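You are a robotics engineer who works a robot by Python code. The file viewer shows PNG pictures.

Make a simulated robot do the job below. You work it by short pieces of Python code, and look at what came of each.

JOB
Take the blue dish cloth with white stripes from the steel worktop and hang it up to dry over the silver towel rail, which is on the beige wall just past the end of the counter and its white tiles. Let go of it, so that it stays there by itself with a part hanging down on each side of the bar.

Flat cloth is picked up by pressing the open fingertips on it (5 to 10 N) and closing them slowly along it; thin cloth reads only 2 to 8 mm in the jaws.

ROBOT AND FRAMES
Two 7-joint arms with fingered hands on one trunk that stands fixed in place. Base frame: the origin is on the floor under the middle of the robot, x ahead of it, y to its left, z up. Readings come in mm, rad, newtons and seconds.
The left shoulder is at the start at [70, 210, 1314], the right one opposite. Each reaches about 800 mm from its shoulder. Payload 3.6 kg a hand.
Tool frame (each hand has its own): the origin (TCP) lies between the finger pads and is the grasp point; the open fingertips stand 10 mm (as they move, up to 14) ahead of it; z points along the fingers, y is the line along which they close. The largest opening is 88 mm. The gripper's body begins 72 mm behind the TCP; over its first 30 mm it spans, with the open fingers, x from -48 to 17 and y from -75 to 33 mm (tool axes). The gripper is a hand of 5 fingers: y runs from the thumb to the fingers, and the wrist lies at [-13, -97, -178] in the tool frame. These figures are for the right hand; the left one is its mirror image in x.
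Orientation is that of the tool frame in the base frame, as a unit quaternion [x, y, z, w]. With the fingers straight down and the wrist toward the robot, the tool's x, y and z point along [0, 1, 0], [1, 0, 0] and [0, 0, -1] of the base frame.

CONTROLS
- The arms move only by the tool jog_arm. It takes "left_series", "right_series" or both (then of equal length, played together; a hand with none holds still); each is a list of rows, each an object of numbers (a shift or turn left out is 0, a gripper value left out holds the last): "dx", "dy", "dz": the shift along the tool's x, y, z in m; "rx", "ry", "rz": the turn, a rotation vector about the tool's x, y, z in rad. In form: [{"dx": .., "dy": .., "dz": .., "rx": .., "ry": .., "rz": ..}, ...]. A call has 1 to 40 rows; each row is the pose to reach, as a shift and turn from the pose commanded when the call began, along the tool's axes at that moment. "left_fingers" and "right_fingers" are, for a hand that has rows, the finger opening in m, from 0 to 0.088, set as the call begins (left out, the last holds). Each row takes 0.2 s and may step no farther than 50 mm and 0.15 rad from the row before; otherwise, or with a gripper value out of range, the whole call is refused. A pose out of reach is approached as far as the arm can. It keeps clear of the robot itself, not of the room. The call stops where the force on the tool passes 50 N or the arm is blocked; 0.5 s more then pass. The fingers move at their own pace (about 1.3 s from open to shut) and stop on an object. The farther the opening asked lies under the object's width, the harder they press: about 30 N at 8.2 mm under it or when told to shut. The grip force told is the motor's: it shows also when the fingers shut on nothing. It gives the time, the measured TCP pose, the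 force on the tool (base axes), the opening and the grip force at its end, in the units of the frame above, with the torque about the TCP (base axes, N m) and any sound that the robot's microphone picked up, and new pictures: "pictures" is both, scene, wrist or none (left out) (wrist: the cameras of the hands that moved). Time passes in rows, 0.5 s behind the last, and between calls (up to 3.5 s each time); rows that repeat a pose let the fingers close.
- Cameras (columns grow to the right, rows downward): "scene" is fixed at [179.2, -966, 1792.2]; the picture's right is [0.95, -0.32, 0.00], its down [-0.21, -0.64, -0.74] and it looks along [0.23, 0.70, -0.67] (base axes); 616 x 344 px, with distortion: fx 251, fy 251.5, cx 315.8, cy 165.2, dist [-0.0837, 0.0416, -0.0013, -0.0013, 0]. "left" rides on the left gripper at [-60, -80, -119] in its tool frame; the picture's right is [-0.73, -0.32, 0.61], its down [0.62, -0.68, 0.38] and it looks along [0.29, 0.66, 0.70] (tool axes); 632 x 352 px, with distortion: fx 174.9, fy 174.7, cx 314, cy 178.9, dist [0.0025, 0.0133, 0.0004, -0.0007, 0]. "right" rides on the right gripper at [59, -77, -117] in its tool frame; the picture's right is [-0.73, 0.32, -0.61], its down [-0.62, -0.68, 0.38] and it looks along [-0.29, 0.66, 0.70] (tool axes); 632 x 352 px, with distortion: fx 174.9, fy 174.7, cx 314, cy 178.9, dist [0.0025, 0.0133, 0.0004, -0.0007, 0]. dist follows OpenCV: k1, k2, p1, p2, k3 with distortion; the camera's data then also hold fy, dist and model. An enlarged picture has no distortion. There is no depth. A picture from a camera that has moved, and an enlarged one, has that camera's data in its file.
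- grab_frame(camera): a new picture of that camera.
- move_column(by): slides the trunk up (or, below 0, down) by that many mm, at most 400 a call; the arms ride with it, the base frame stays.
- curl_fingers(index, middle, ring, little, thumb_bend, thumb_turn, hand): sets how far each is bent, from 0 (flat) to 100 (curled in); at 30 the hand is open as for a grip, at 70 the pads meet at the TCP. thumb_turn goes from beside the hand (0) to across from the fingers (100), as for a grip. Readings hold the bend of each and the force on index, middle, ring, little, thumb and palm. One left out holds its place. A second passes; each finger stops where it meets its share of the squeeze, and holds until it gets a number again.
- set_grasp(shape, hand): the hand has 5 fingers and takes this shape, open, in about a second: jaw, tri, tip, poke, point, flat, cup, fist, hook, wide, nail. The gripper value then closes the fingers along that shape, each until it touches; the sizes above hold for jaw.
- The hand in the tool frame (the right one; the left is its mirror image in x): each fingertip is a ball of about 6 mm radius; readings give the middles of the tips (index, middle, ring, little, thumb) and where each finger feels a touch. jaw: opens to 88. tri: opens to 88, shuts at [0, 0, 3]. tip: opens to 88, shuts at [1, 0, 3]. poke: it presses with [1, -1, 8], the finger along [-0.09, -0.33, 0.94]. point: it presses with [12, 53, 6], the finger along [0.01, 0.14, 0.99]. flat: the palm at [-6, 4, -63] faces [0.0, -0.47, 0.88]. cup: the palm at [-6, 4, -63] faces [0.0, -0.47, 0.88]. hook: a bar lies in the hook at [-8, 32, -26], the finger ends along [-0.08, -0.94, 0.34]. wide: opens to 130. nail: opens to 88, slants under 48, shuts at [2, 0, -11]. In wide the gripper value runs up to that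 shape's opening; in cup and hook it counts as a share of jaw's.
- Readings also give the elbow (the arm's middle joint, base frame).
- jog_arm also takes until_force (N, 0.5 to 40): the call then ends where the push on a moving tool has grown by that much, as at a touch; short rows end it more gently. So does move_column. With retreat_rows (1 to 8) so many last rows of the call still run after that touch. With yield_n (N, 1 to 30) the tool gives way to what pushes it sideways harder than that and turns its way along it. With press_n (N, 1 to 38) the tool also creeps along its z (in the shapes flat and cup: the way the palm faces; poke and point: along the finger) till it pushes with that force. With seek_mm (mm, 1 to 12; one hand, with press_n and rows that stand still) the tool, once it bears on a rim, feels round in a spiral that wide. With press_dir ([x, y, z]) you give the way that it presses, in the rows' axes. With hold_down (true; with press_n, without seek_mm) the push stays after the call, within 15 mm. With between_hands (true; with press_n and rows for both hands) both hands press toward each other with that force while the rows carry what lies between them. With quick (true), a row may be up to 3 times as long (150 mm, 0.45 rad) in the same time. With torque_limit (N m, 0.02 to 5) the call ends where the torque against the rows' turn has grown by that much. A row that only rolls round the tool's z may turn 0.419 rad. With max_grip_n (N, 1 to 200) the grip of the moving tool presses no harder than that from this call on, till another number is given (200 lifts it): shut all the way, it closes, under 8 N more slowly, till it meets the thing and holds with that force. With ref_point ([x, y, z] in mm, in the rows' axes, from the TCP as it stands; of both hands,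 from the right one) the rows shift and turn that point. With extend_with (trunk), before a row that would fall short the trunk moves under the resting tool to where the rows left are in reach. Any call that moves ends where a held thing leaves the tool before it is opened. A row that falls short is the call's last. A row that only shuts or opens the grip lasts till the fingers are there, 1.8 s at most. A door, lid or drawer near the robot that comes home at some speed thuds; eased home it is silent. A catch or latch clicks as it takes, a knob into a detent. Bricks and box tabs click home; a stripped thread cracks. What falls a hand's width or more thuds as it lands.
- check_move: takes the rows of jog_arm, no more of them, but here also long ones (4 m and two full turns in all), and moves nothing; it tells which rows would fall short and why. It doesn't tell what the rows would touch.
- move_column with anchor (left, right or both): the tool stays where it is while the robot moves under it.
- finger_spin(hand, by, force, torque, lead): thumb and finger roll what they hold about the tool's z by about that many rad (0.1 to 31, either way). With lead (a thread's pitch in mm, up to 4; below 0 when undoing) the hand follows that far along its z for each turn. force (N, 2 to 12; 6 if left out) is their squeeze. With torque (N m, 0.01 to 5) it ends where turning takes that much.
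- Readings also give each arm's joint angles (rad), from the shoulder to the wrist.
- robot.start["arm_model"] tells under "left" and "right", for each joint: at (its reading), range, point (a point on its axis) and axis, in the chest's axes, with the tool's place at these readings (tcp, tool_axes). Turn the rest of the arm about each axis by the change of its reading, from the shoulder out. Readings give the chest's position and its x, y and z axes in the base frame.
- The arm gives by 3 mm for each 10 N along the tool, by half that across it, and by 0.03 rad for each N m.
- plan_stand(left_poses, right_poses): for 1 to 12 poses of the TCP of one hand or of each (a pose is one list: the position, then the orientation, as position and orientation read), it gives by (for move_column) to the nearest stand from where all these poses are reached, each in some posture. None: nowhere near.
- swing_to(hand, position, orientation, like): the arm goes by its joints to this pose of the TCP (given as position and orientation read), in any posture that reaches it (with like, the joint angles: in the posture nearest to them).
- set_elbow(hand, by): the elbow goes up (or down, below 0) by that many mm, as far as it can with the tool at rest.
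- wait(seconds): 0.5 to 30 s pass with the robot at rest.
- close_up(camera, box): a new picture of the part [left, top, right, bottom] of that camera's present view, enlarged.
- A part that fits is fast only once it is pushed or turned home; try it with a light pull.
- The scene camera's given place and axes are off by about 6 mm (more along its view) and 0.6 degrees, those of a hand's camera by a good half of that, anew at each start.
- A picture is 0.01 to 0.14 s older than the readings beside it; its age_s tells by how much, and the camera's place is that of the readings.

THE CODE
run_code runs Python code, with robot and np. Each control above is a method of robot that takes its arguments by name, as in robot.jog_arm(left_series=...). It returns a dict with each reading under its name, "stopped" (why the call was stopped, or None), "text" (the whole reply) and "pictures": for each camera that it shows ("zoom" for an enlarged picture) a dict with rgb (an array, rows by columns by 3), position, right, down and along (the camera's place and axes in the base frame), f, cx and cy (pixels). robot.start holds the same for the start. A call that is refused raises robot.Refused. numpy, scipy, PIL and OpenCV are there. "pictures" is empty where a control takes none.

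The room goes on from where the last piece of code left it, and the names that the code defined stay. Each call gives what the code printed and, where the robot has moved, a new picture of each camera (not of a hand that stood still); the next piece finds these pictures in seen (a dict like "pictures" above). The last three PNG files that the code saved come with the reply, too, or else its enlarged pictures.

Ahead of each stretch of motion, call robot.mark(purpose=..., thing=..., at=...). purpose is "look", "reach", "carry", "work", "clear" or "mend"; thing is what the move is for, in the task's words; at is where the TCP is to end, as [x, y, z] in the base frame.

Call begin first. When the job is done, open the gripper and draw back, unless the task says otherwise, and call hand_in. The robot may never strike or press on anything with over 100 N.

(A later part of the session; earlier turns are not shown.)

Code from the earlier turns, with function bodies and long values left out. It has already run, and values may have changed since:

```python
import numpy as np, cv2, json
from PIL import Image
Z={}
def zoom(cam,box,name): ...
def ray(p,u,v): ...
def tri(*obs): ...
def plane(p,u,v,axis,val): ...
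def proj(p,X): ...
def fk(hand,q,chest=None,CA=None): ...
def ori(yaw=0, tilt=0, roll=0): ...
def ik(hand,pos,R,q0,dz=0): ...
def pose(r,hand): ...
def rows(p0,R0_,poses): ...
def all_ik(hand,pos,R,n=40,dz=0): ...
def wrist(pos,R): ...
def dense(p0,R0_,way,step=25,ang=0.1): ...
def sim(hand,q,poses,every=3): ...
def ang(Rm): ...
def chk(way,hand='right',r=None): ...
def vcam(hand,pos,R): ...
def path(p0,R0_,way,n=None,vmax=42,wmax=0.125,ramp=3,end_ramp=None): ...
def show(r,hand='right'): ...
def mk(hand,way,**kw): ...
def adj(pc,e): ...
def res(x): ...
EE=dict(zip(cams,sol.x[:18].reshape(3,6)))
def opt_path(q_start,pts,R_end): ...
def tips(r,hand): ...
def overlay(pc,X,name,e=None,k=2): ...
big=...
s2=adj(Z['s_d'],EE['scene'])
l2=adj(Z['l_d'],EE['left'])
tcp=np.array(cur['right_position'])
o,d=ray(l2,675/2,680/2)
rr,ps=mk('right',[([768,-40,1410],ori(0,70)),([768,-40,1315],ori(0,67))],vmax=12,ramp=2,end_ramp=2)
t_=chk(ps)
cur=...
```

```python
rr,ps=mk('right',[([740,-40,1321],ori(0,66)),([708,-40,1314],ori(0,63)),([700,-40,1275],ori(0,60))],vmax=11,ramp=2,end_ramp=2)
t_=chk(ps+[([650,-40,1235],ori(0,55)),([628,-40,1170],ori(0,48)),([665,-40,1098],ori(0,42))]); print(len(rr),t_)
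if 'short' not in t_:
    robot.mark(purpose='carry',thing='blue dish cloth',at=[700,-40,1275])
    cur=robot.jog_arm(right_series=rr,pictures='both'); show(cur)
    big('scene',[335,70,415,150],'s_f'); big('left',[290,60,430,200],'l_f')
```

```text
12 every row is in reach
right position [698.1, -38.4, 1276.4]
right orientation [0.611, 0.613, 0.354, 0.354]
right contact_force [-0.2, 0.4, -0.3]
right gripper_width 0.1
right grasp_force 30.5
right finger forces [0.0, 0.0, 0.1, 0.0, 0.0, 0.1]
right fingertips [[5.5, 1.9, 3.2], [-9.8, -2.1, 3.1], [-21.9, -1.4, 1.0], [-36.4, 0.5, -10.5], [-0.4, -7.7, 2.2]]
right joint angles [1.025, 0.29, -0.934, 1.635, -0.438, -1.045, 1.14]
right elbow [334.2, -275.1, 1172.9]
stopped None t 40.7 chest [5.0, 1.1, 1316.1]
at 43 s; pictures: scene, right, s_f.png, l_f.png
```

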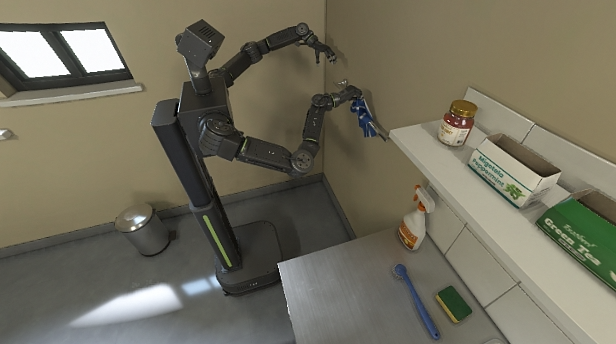

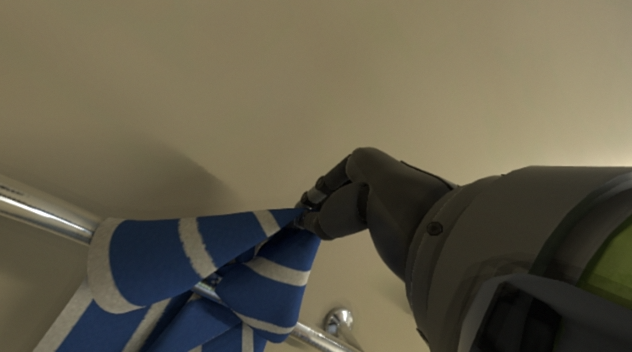

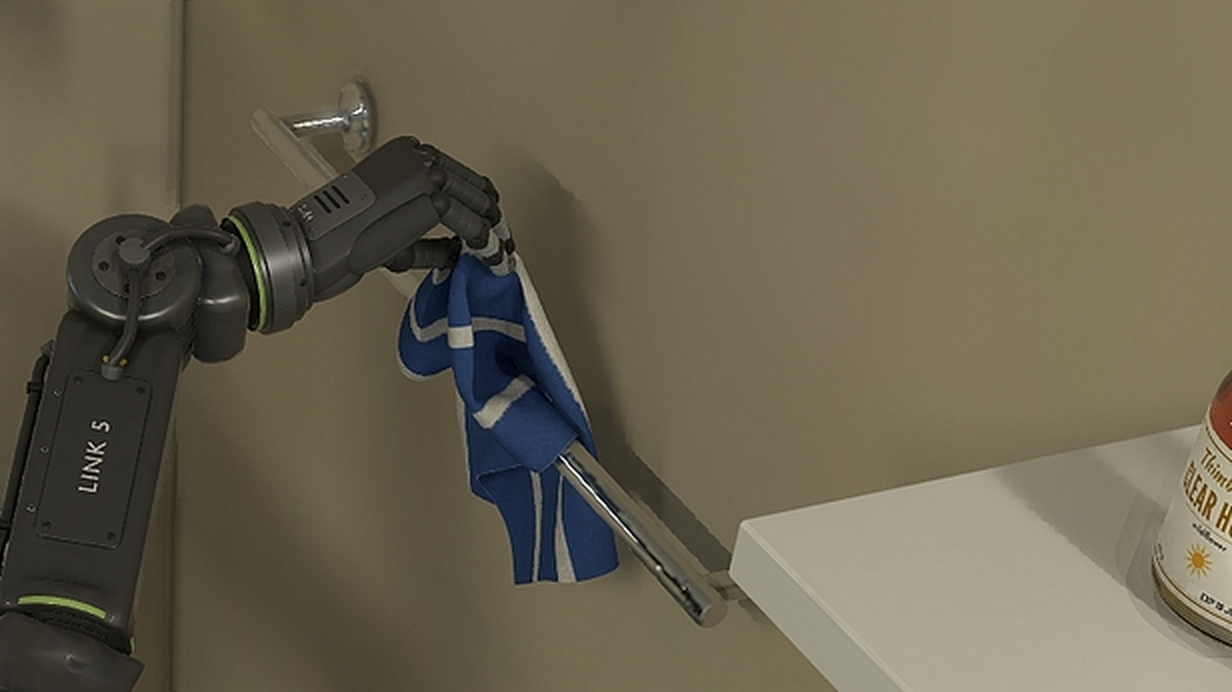

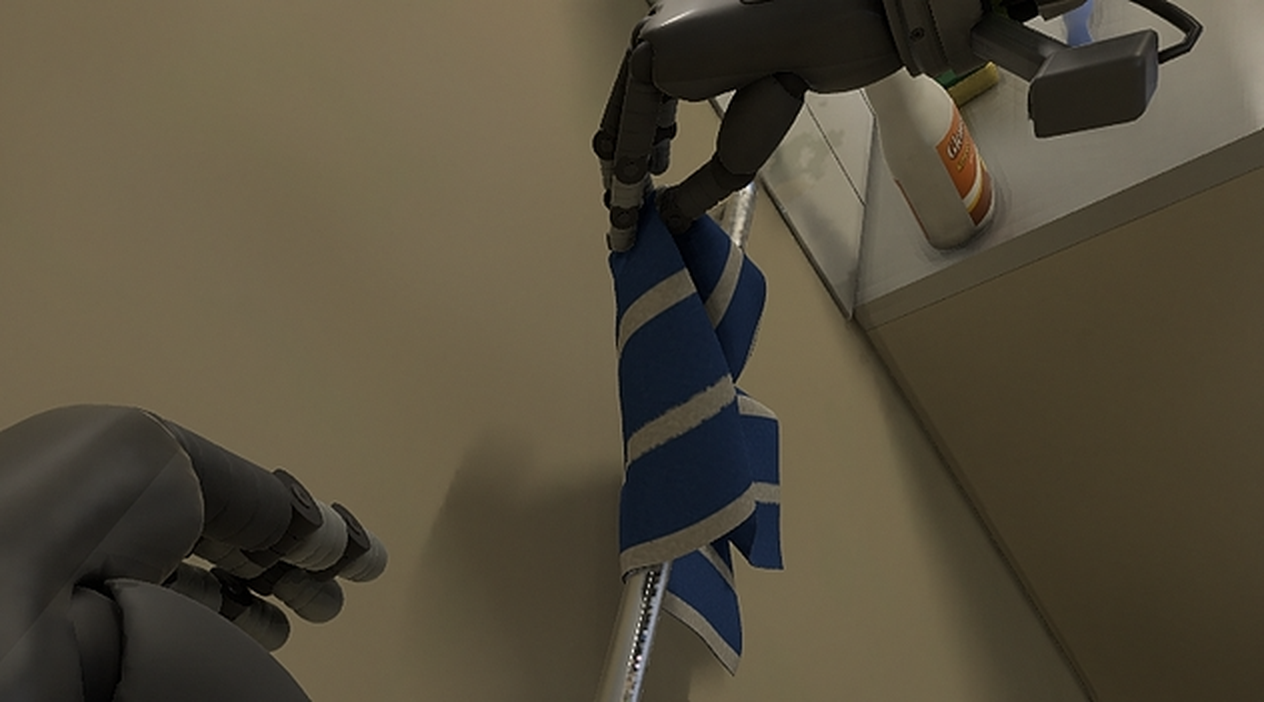

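```python
rr,ps=mk('right',[([654,-39,1236],ori(0,55)),([643,-39,1180],ori(0,50)),([666,-39,1126],ori(0,44))],vmax=16,ramp=2,end_ramp=2)
t_=chk(ps+[([560,-39,1140],ori(0,40))]); print(len(rr),t_)
if 'short' not in t_:
    robot.mark(purpose='carry',thing='blue dish cloth',at=[666,-39,1126])
    cur=robot.jog_arm(right_series=rr,pictures='both'); show(cur)
    big('scene',[335,85,415,165],'s_g'); big('left',[310,70,450,210],'l_g')
```

```text
14 every row is in reach
right position [665.6, -39.6, 1125.7]
right orientation [0.658, 0.654, 0.262, 0.265]
right contact_force [-1.0, -0.7, 0.9]
right gripper_width 0.1
right grasp_force 29.5
right finger forces [0.0, 0.0, 0.0, 0.1, 0.0, 0.0]
right fingertips [[5.5, 1.9, 3.2], [-9.8, -2.1, 3.1], [-21.9, -1.4, 1.0], [-36.4, 0.5, -10.5], [-0.4, -7.7, 2.2]]
right joint angles [0.82, 0.316, -0.981, 1.656, -0.37, -1.101, 1.154]
right elbow [300.0, -281.6, 1123.7]
stopped None t 45.9 chest [4.4, 1.6, 1316.0]
at 48 s; pictures: scene, right, s_g.png, l_g.png
```

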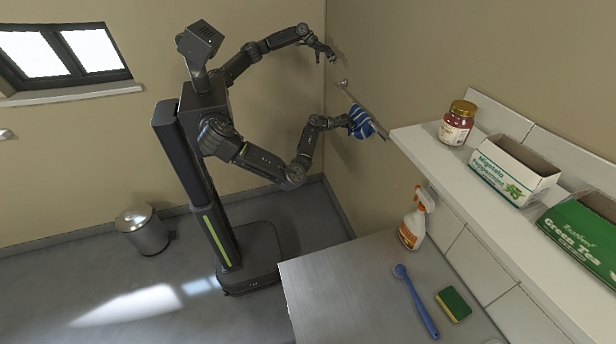

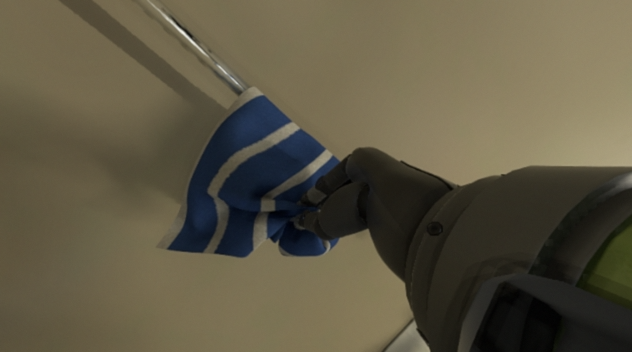

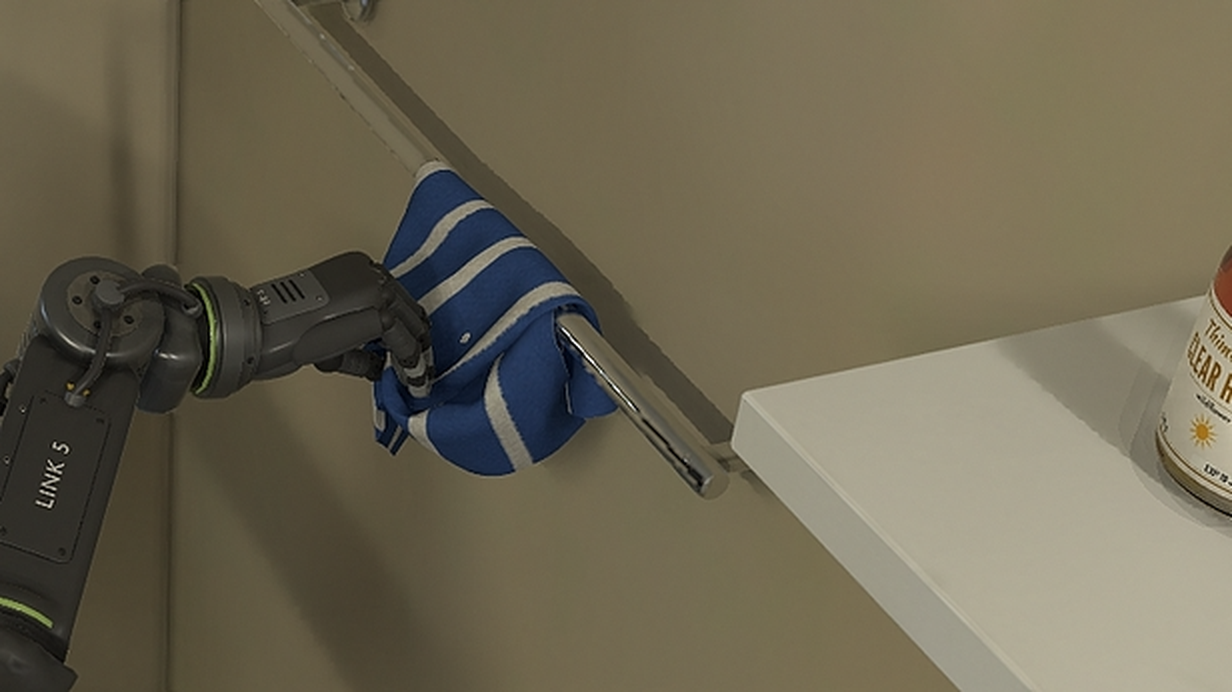

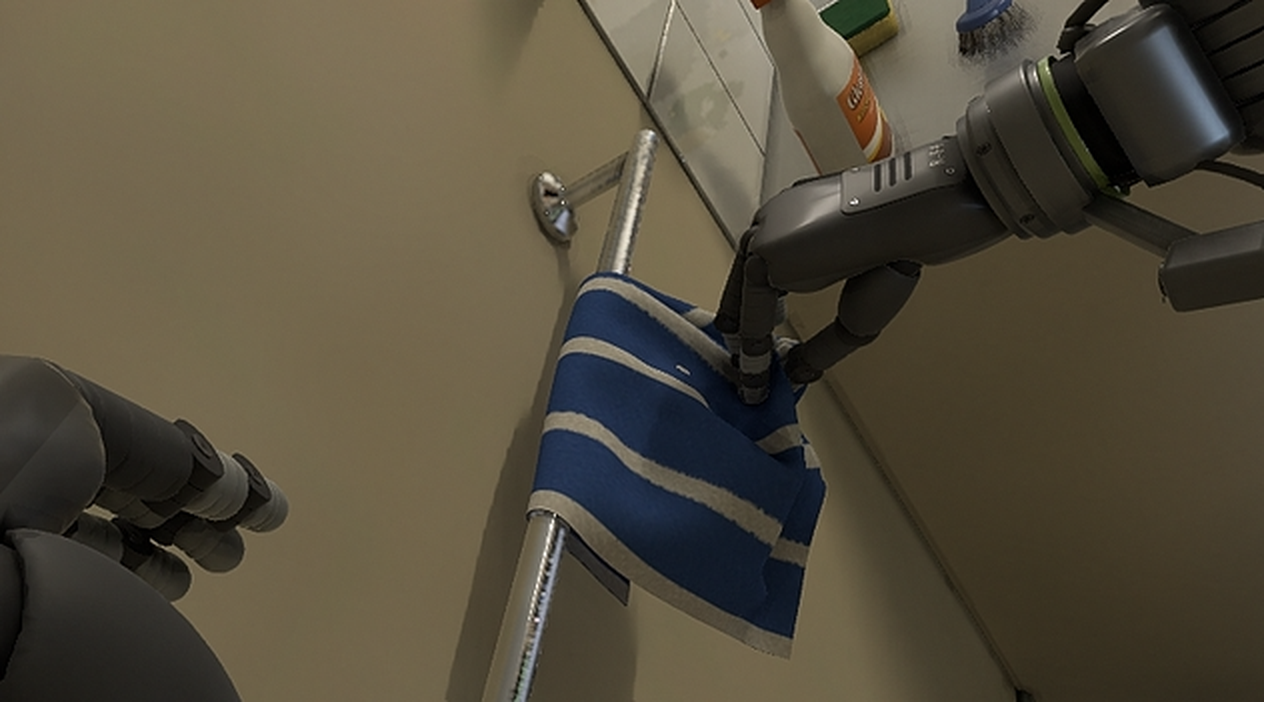

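```python
s2=adj(Z['s_g'],EE['scene']); l2=adj(Z['l_g'],EE['left']); r2=adj(cur['pictures']['right'],EE['right'])
print('front white corner',tri((l2,790/2,657/2),(r2,157,247)))
print('white edge on bar',tri((l2,535/2,510/2),(r2,251,87),(s2,430/2,163/2)))
for x in (738,745,755,765): print('back white corner',plane(l2,627/2,603/2,0,x),'back right',plane(s2,612/2,412/2,0,x),plane(s2,572/2,415/2,0,x))
print('right fold on bar',plane(s2,570/2,310/2,0,729))
big('right',[130,70,370,280],'r_g'); big('scene',[355,110,390,142],'s_g2'); big('left',[350,160,410,200],'l_g2')
```

```text
front white corner (array([ 699.6,   39. , 1000.2]), [0.6, 0.6])
white edge on bar (array([ 729.5,   71.9, 1176.4]), [3.1, 1.1, 2.7])
back white corner [ 738.    59.7 1090.9] back right [ 738.  -146.2 1134.7] [ 738.  -108.6 1108.2]
back white corner [ 745.    51.2 1080.7] back right [ 745.  -136.  1126.5] [ 745.   -97.9 1099.6]
back white corner [ 755.    39.  1066.1] back right [ 755.  -121.4 1114.7] [ 755.   -82.7 1087.4]
back white corner [ 765.    26.9 1051.5] back right [ 765.  -106.8 1103. ] [ 765.   -67.4 1075.2]
right fold on bar [ 729.  -103.2 1175. ]
at 48 s; pictures: r_g.png, s_g2.png, l_g2.png
```

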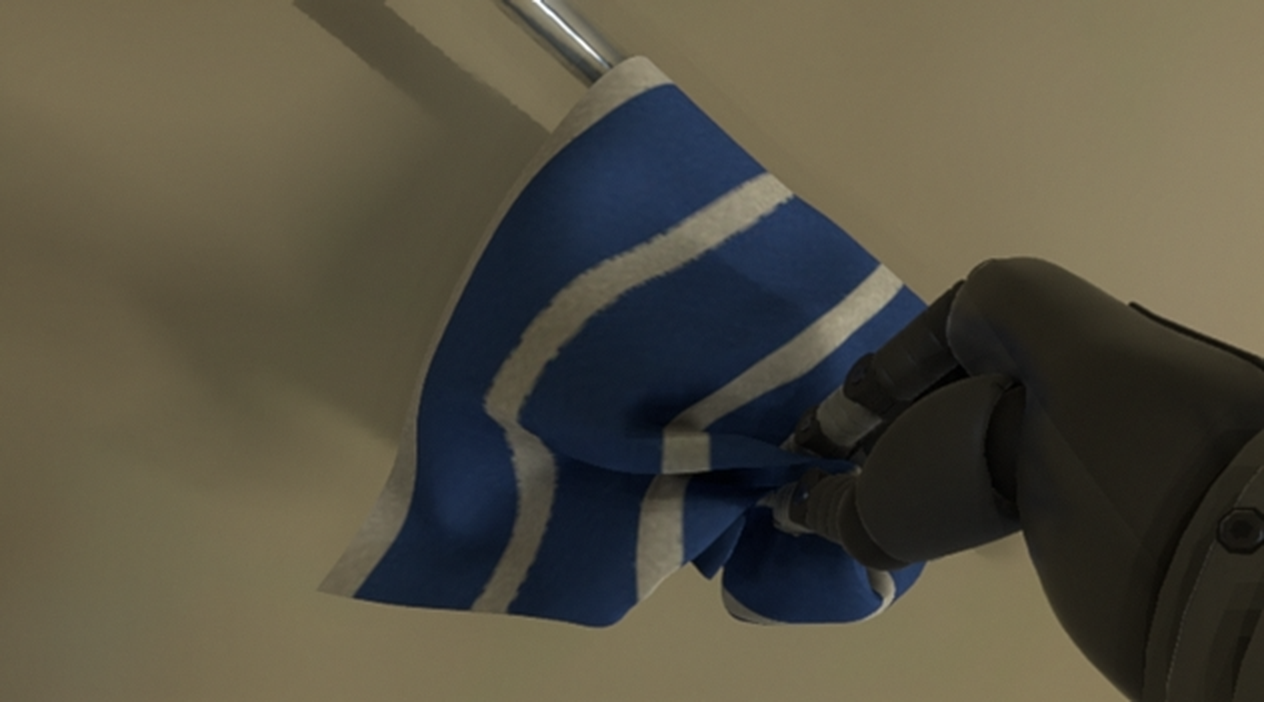

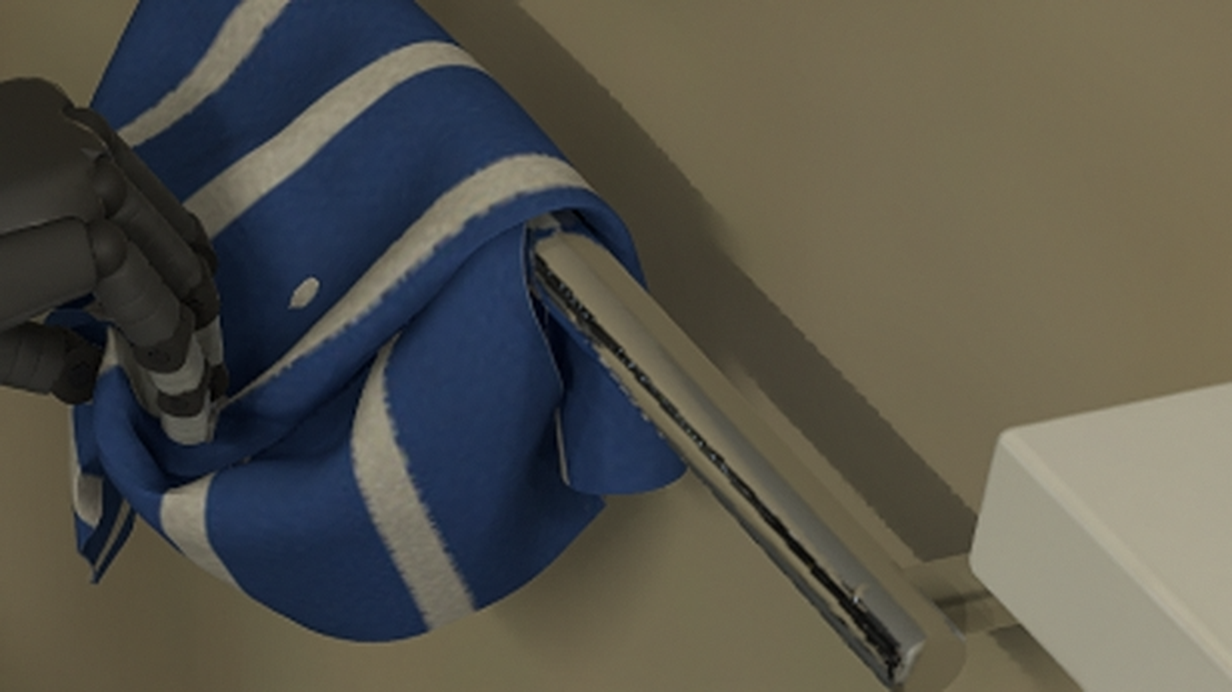

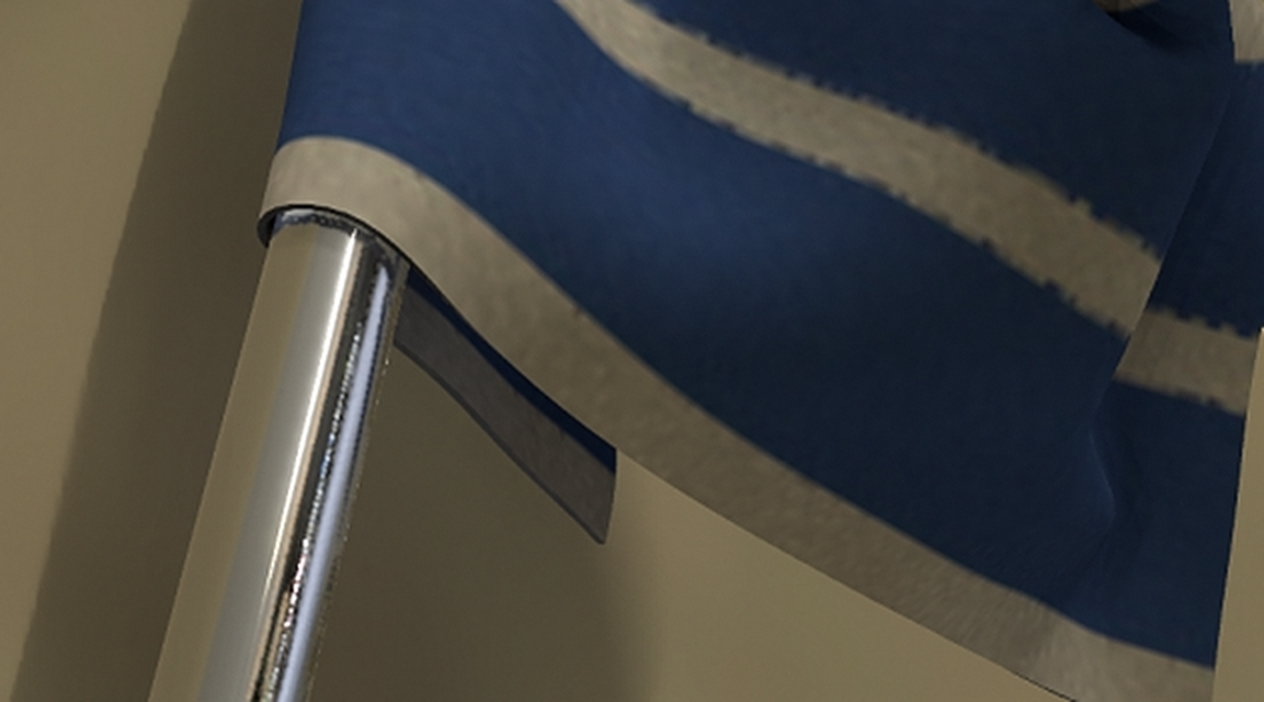

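```python
rr,ps=mk('right',[([652,-39,1190],ori(0,49)),([672,-39,1250],ori(0,54)),([715,-39,1281],ori(0,57)),([746,-39,1268],ori(0,55)),([748,-39,1226],ori(0,52))],vmax=17,ramp=2,end_ramp=3)
t_=chk(ps+[([715,-39,1228],ori(0,50)),([675,-39,1178],ori(0,45))]); print(len(rr),t_)
if 'short' not in t_:
    robot.mark(purpose='carry',thing='blue dish cloth',at=[748,-39,1226])
    cur=robot.jog_arm(right_series=rr,pictures='both'); show(cur)
    big('scene',[335,80,415,160],'s_h'); big('left',[300,70,440,210],'l_h')
```

```text
18 every row is in reach
right position [748.0, -39.2, 1225.7]
right orientation [0.636, 0.636, 0.311, 0.307]
right contact_force [0.4, 0.2, 0.1]
right gripper_width 0.1
right grasp_force 30.1
right finger forces [0.0, 0.1, 0.0, 0.0, 0.0, 0.0]
right fingertips [[5.5, 1.9, 3.2], [-9.8, -2.1, 3.1], [-21.9, -1.4, 1.0], [-36.4, 0.5, -10.5], [-0.4, -7.7, 2.2]]
right joint angles [1.066, 0.215, -0.937, 1.354, -0.339, -0.92, 1.143]
right elbow [344.0, -255.7, 1183.5]
stopped None t 52.5 chest [4.6, 0.6, 1314.9]
at 54 s; pictures: scene, right, s_h.png, l_h.png
```

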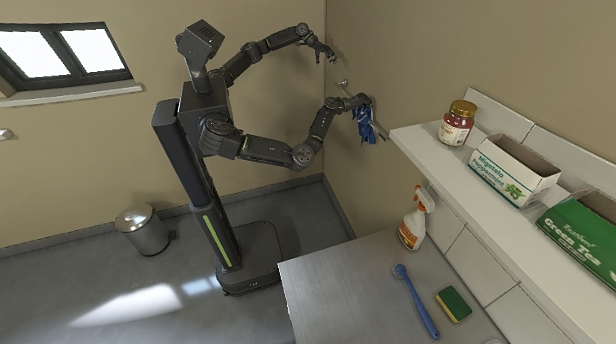

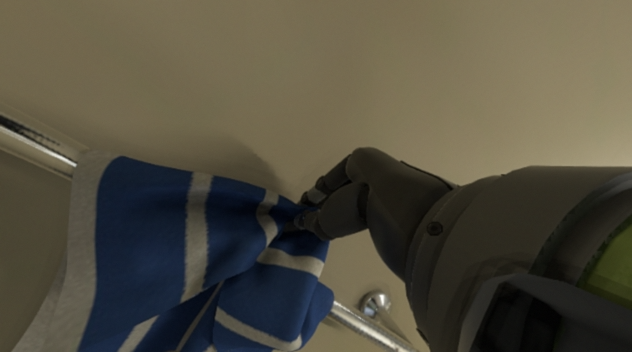

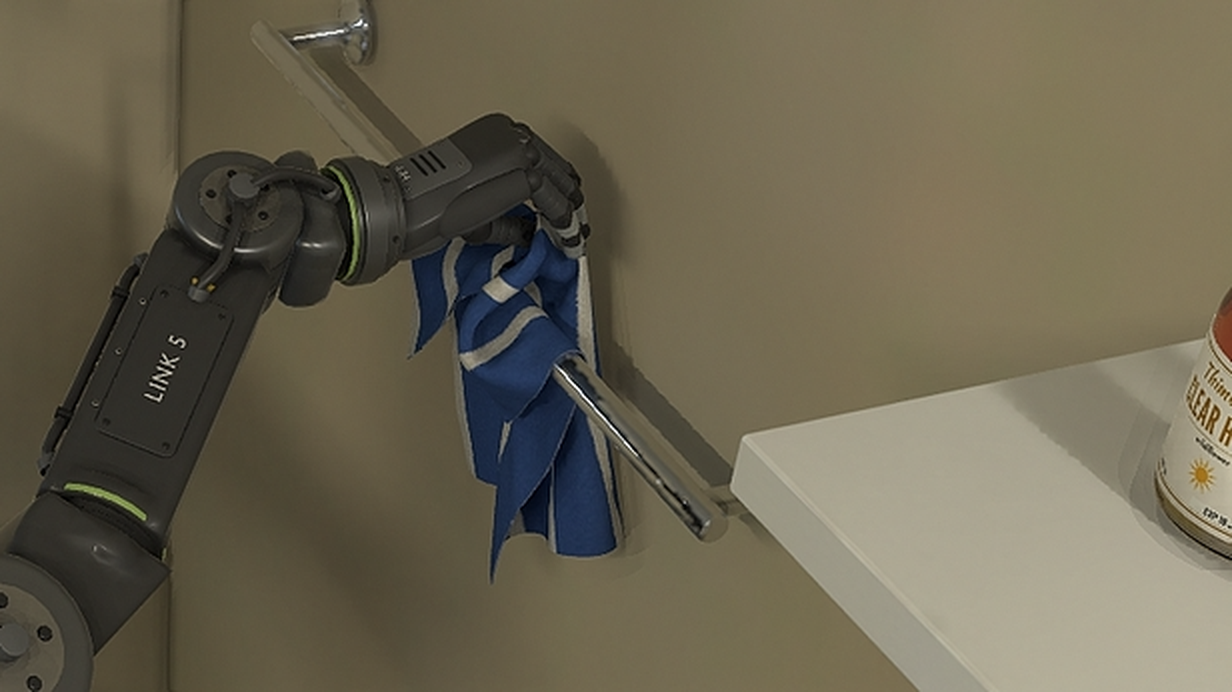

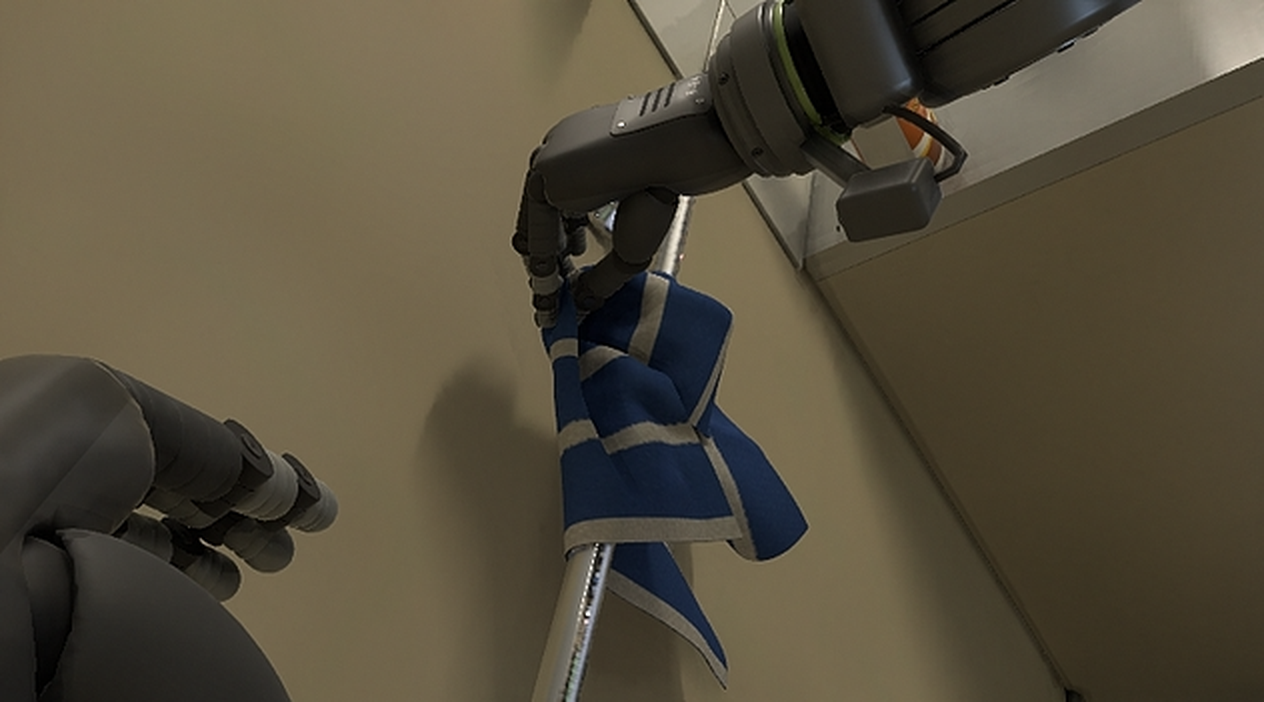

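```python
rr,ps=mk('right',[([716,-39,1229],ori(0,50)),([690,-39,1211],ori(0,47)),([679,-39,1178],ori(0,44))],vmax=13,ramp=2,end_ramp=2)
t_=chk(ps+[([580,-39,1190],ori(0,40))]); print(len(rr),t_)
if 'short' not in t_:
    robot.mark(purpose='carry',thing='blue dish cloth',at=[679,-39,1178])
    cur=robot.jog_arm(right_series=rr,pictures='both'); show(cur)
    big('scene',[335,85,415,165],'s_i'); big('left',[310,70,450,210],'l_i')
```

```text
10 every row is in reach
right position [678.9, -40.4, 1178.0]
right orientation [0.654, 0.657, 0.265, 0.267]
right contact_force [1.7, -0.3, -0.1]
right gripper_width 0.1
right grasp_force 29.6
right finger forces [0.0, 0.0, 0.0, 0.0, 0.1, 0.1]
right fingertips [[5.5, 1.9, 3.2], [-9.8, -2.1, 3.1], [-21.9, -1.4, 1.0], [-36.4, 0.5, -10.5], [-0.4, -7.7, 2.2]]
right joint angles [0.927, 0.305, -0.953, 1.656, -0.257, -1.14, 1.072]
right elbow [320.5, -281.0, 1151.5]
stopped None t 56.4 chest [4.4, 0.4, 1315.3]
at 57 s; pictures: scene, right, s_i.png, l_i.png
```

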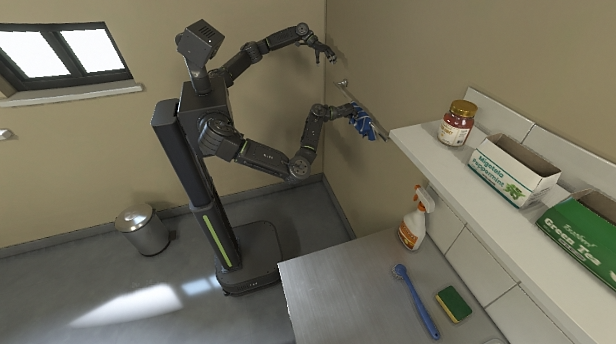

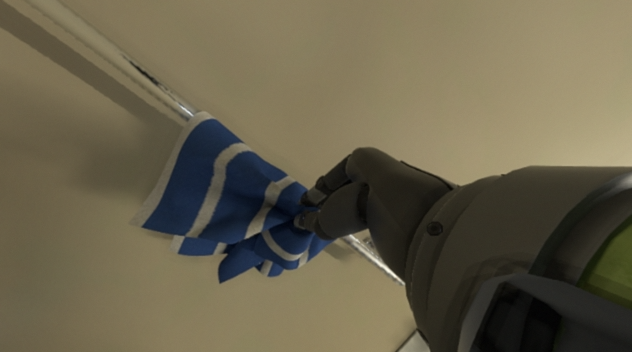

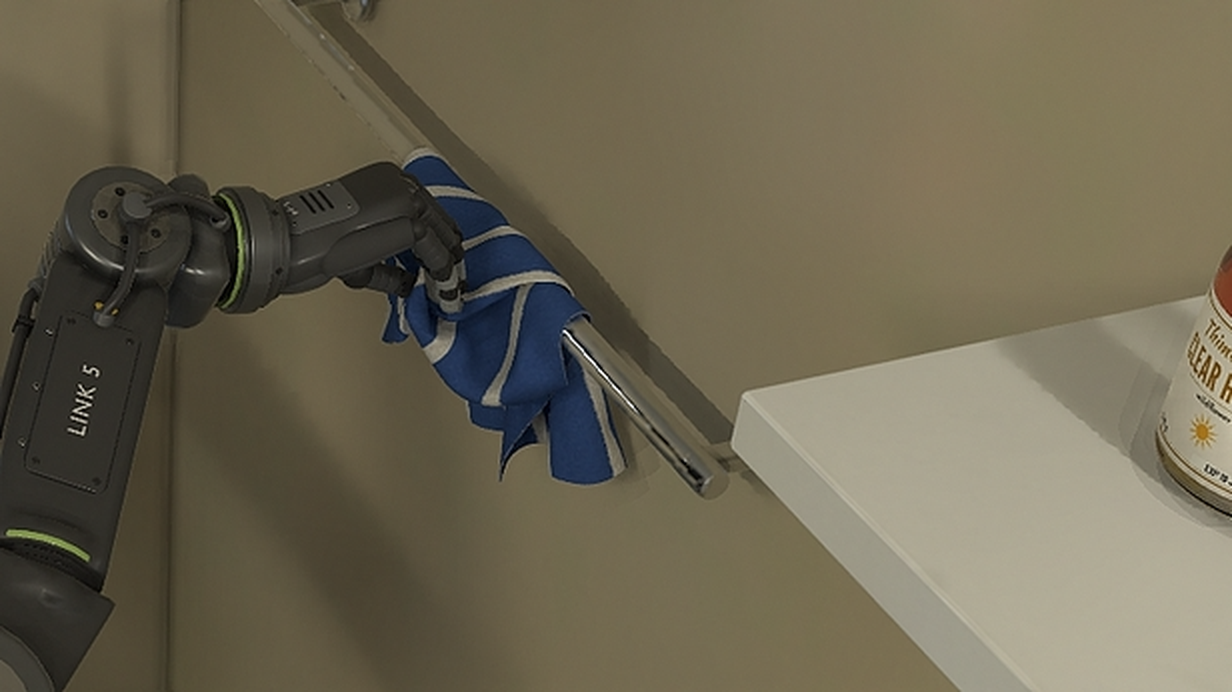

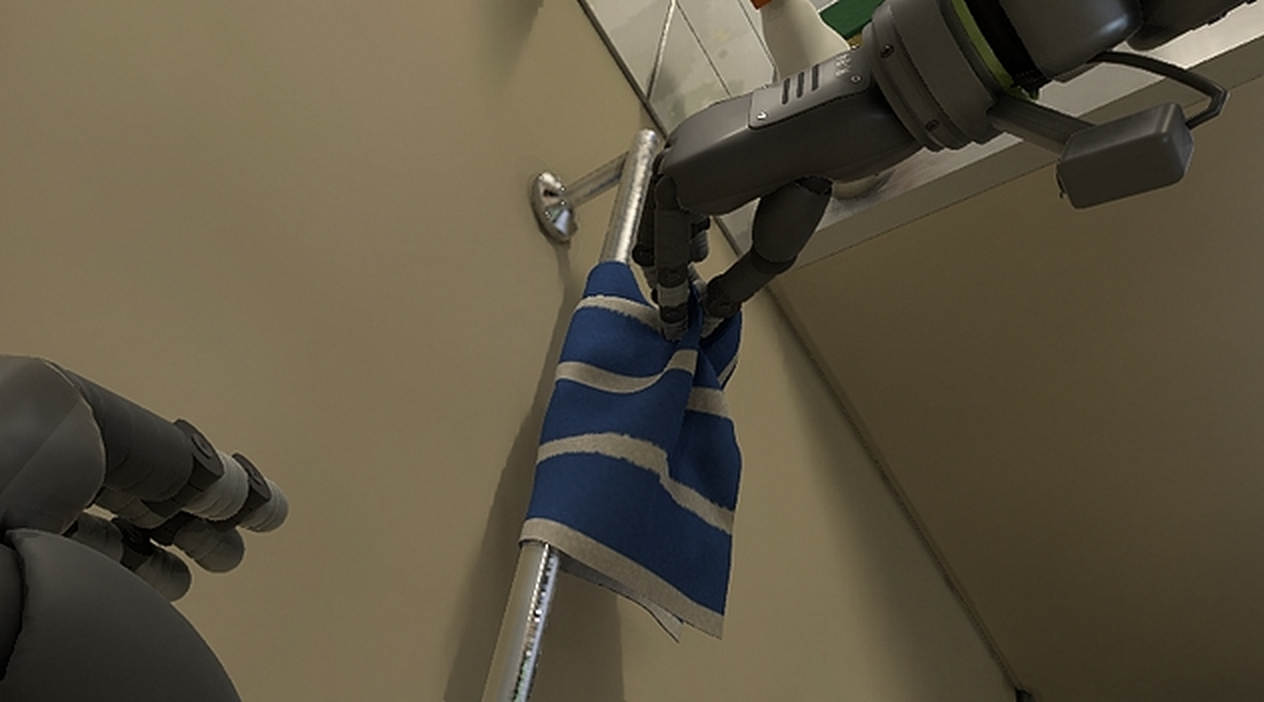

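```python
s2=adj(Z['s_i'],EE['scene']); l2=adj(Z['l_i'],EE['left']); r2=adj(cur['pictures']['right'],EE['right'])
print('front white',tri((l2,721/2,637/2),(r2,131,222)),'back white',tri((l2,679/2,641/2),(r2,172,252)),'back blue',tri((s2,501/2,480/2),(r2,220,283)))
pp,RR=pose(cur,'right')
ps=[(pp+np.array(d),RR) for d in ([0,0,0],[-1,0,0],[-4,0,1],[-9,0,3],[-15,0,5],[-22,0,8],[-27,0,10])]
robot.mark(purpose='clear',thing='blue dish cloth',at=[540,-60,1215])
cur=robot.jog_arm(right_series=rows(pp,RR,ps),right_fingers=0.07,pictures='both'); show(cur)
big('scene',[335,85,415,165],'s_j'); big('left',[310,70,450,210],'l_j')
```

```text
front white (array([ 703.9,   68.1, 1067.1]), [2.6, 2.6]) back white (array([ 754.6,   29.2, 1015.9]), [2.3, 2.3]) back blue (array([ 742.3,  -40.3, 1017.8]), [3.2, 3.2])
right position [651.4, -41.6, 1188.0]
right orientation [0.654, 0.657, 0.265, 0.267]
right contact_force [-0.5, -0.1, 0.2]
right gripper_width 70.8
right grasp_force 0.1
right finger forces [0.0, 0.0, 0.0, 0.0, 0.0, 0.0]
right fingertips [[4.5, 40.6, 3.9], [-8.2, 41.7, 2.7], [-22.8, 41.1, 0.2], [-35.6, 41.2, -11.4], [-0.3, -41.6, 2.3]]
right joint angles [0.901, 0.33, -0.944, 1.785, -0.251, -1.23, 1.044]
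right elbow [316.9, -286.5, 1143.8]
stopped None t 59.4 chest [4.2, 0.4, 1315.3]
at 59 s; pictures: scene, right, s_j.png, l_j.png
```

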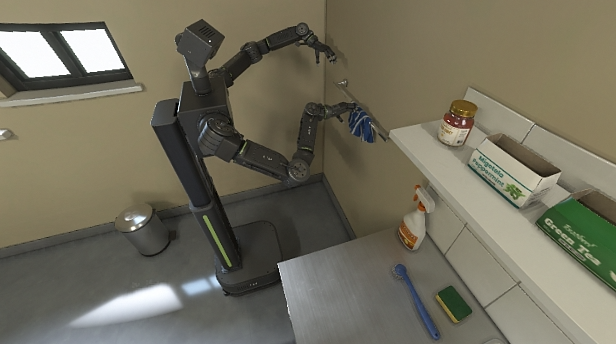

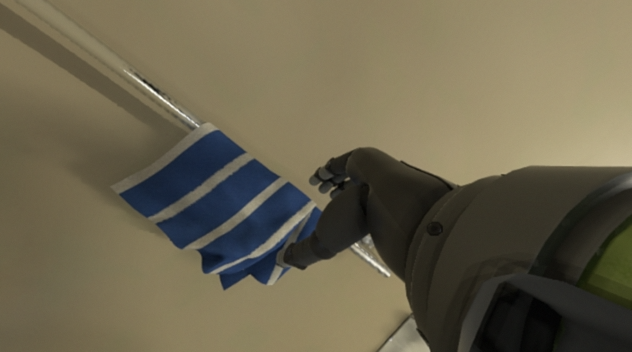

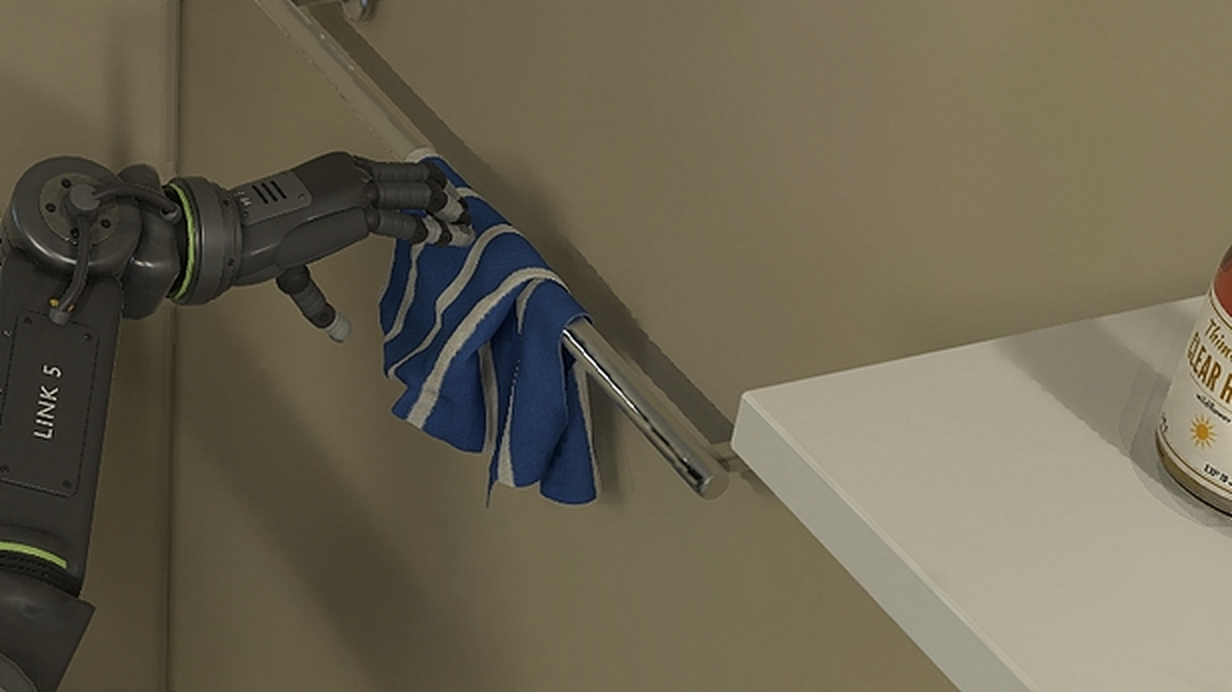

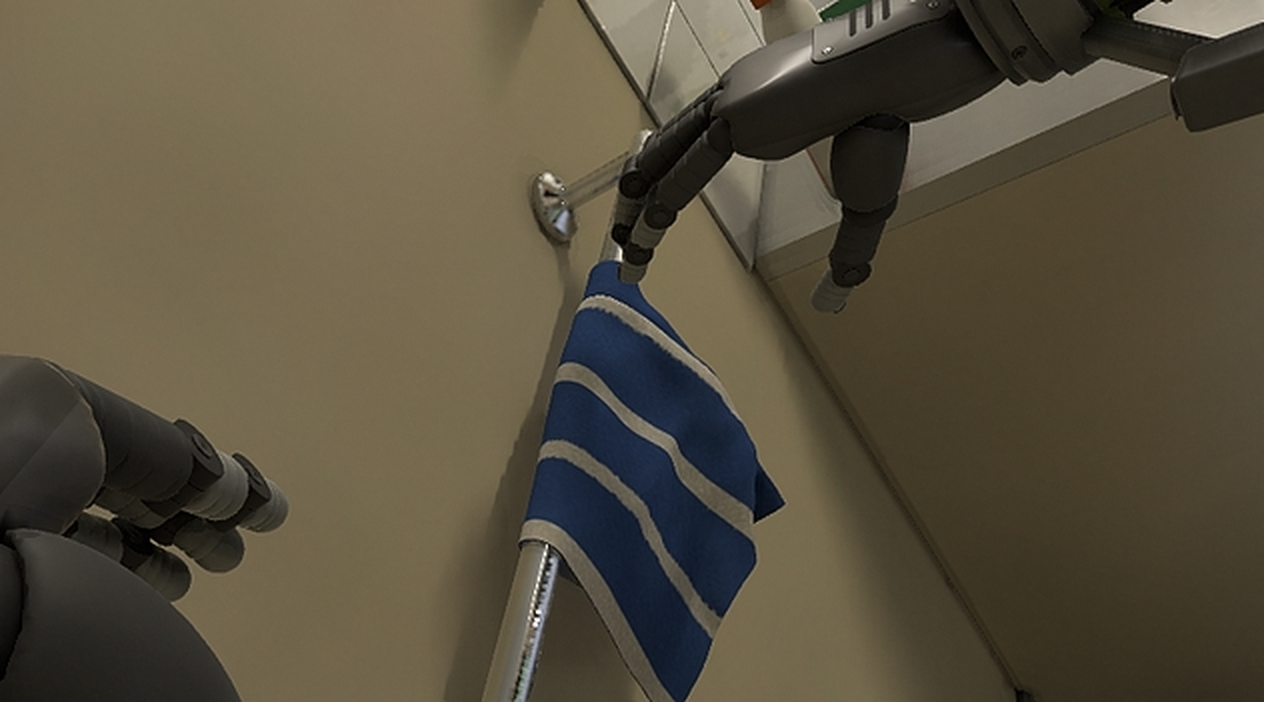

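```python
rr,ps=mk('right',[([545,-70,1185],ori(5,45))],vmax=24,ramp=2,end_ramp=2)
t_=chk(ps); print(len(rr),t_)
if 'short' not in t_:
    robot.mark(purpose='clear',thing='blue dish cloth',at=[545,-70,1185])
    cur=robot.jog_arm(right_series=rr,right_fingers=0.088,pictures='both'); show(cur)
    big('scene',[335,85,415,165],'s_k'); big('left',[310,80,450,220],'l_k'); big('right',[150,90,360,280],'r_k')
```

```text
7 every row is in reach
right position [546.7, -66.9, 1185.5]
right orientation [0.623, 0.682, 0.282, 0.259]
right contact_force [0.2, 0.3, 0.3]
right gripper_width 83.1
right grasp_force 0.1
right finger forces [0.1, 0.1, 0.0, 0.0, 0.0, 0.0]
right fingertips [[5.5, 48.8, 1.6], [-9.6, 50.1, 2.1], [-23.6, 50.3, 0.2], [-36.1, 46.3, -15.7], [0.0, -50.3, 1.0]]
right joint angles [0.738, 0.555, -0.949, 2.253, -0.248, -1.358, 1.049]
right elbow [268.3, -351.1, 1126.8]
stopped None t 61.4 chest [4.3, 1.3, 1314.9]
at 61 s; pictures: scene, right, s_k.png, l_k.png, r_k.png
```

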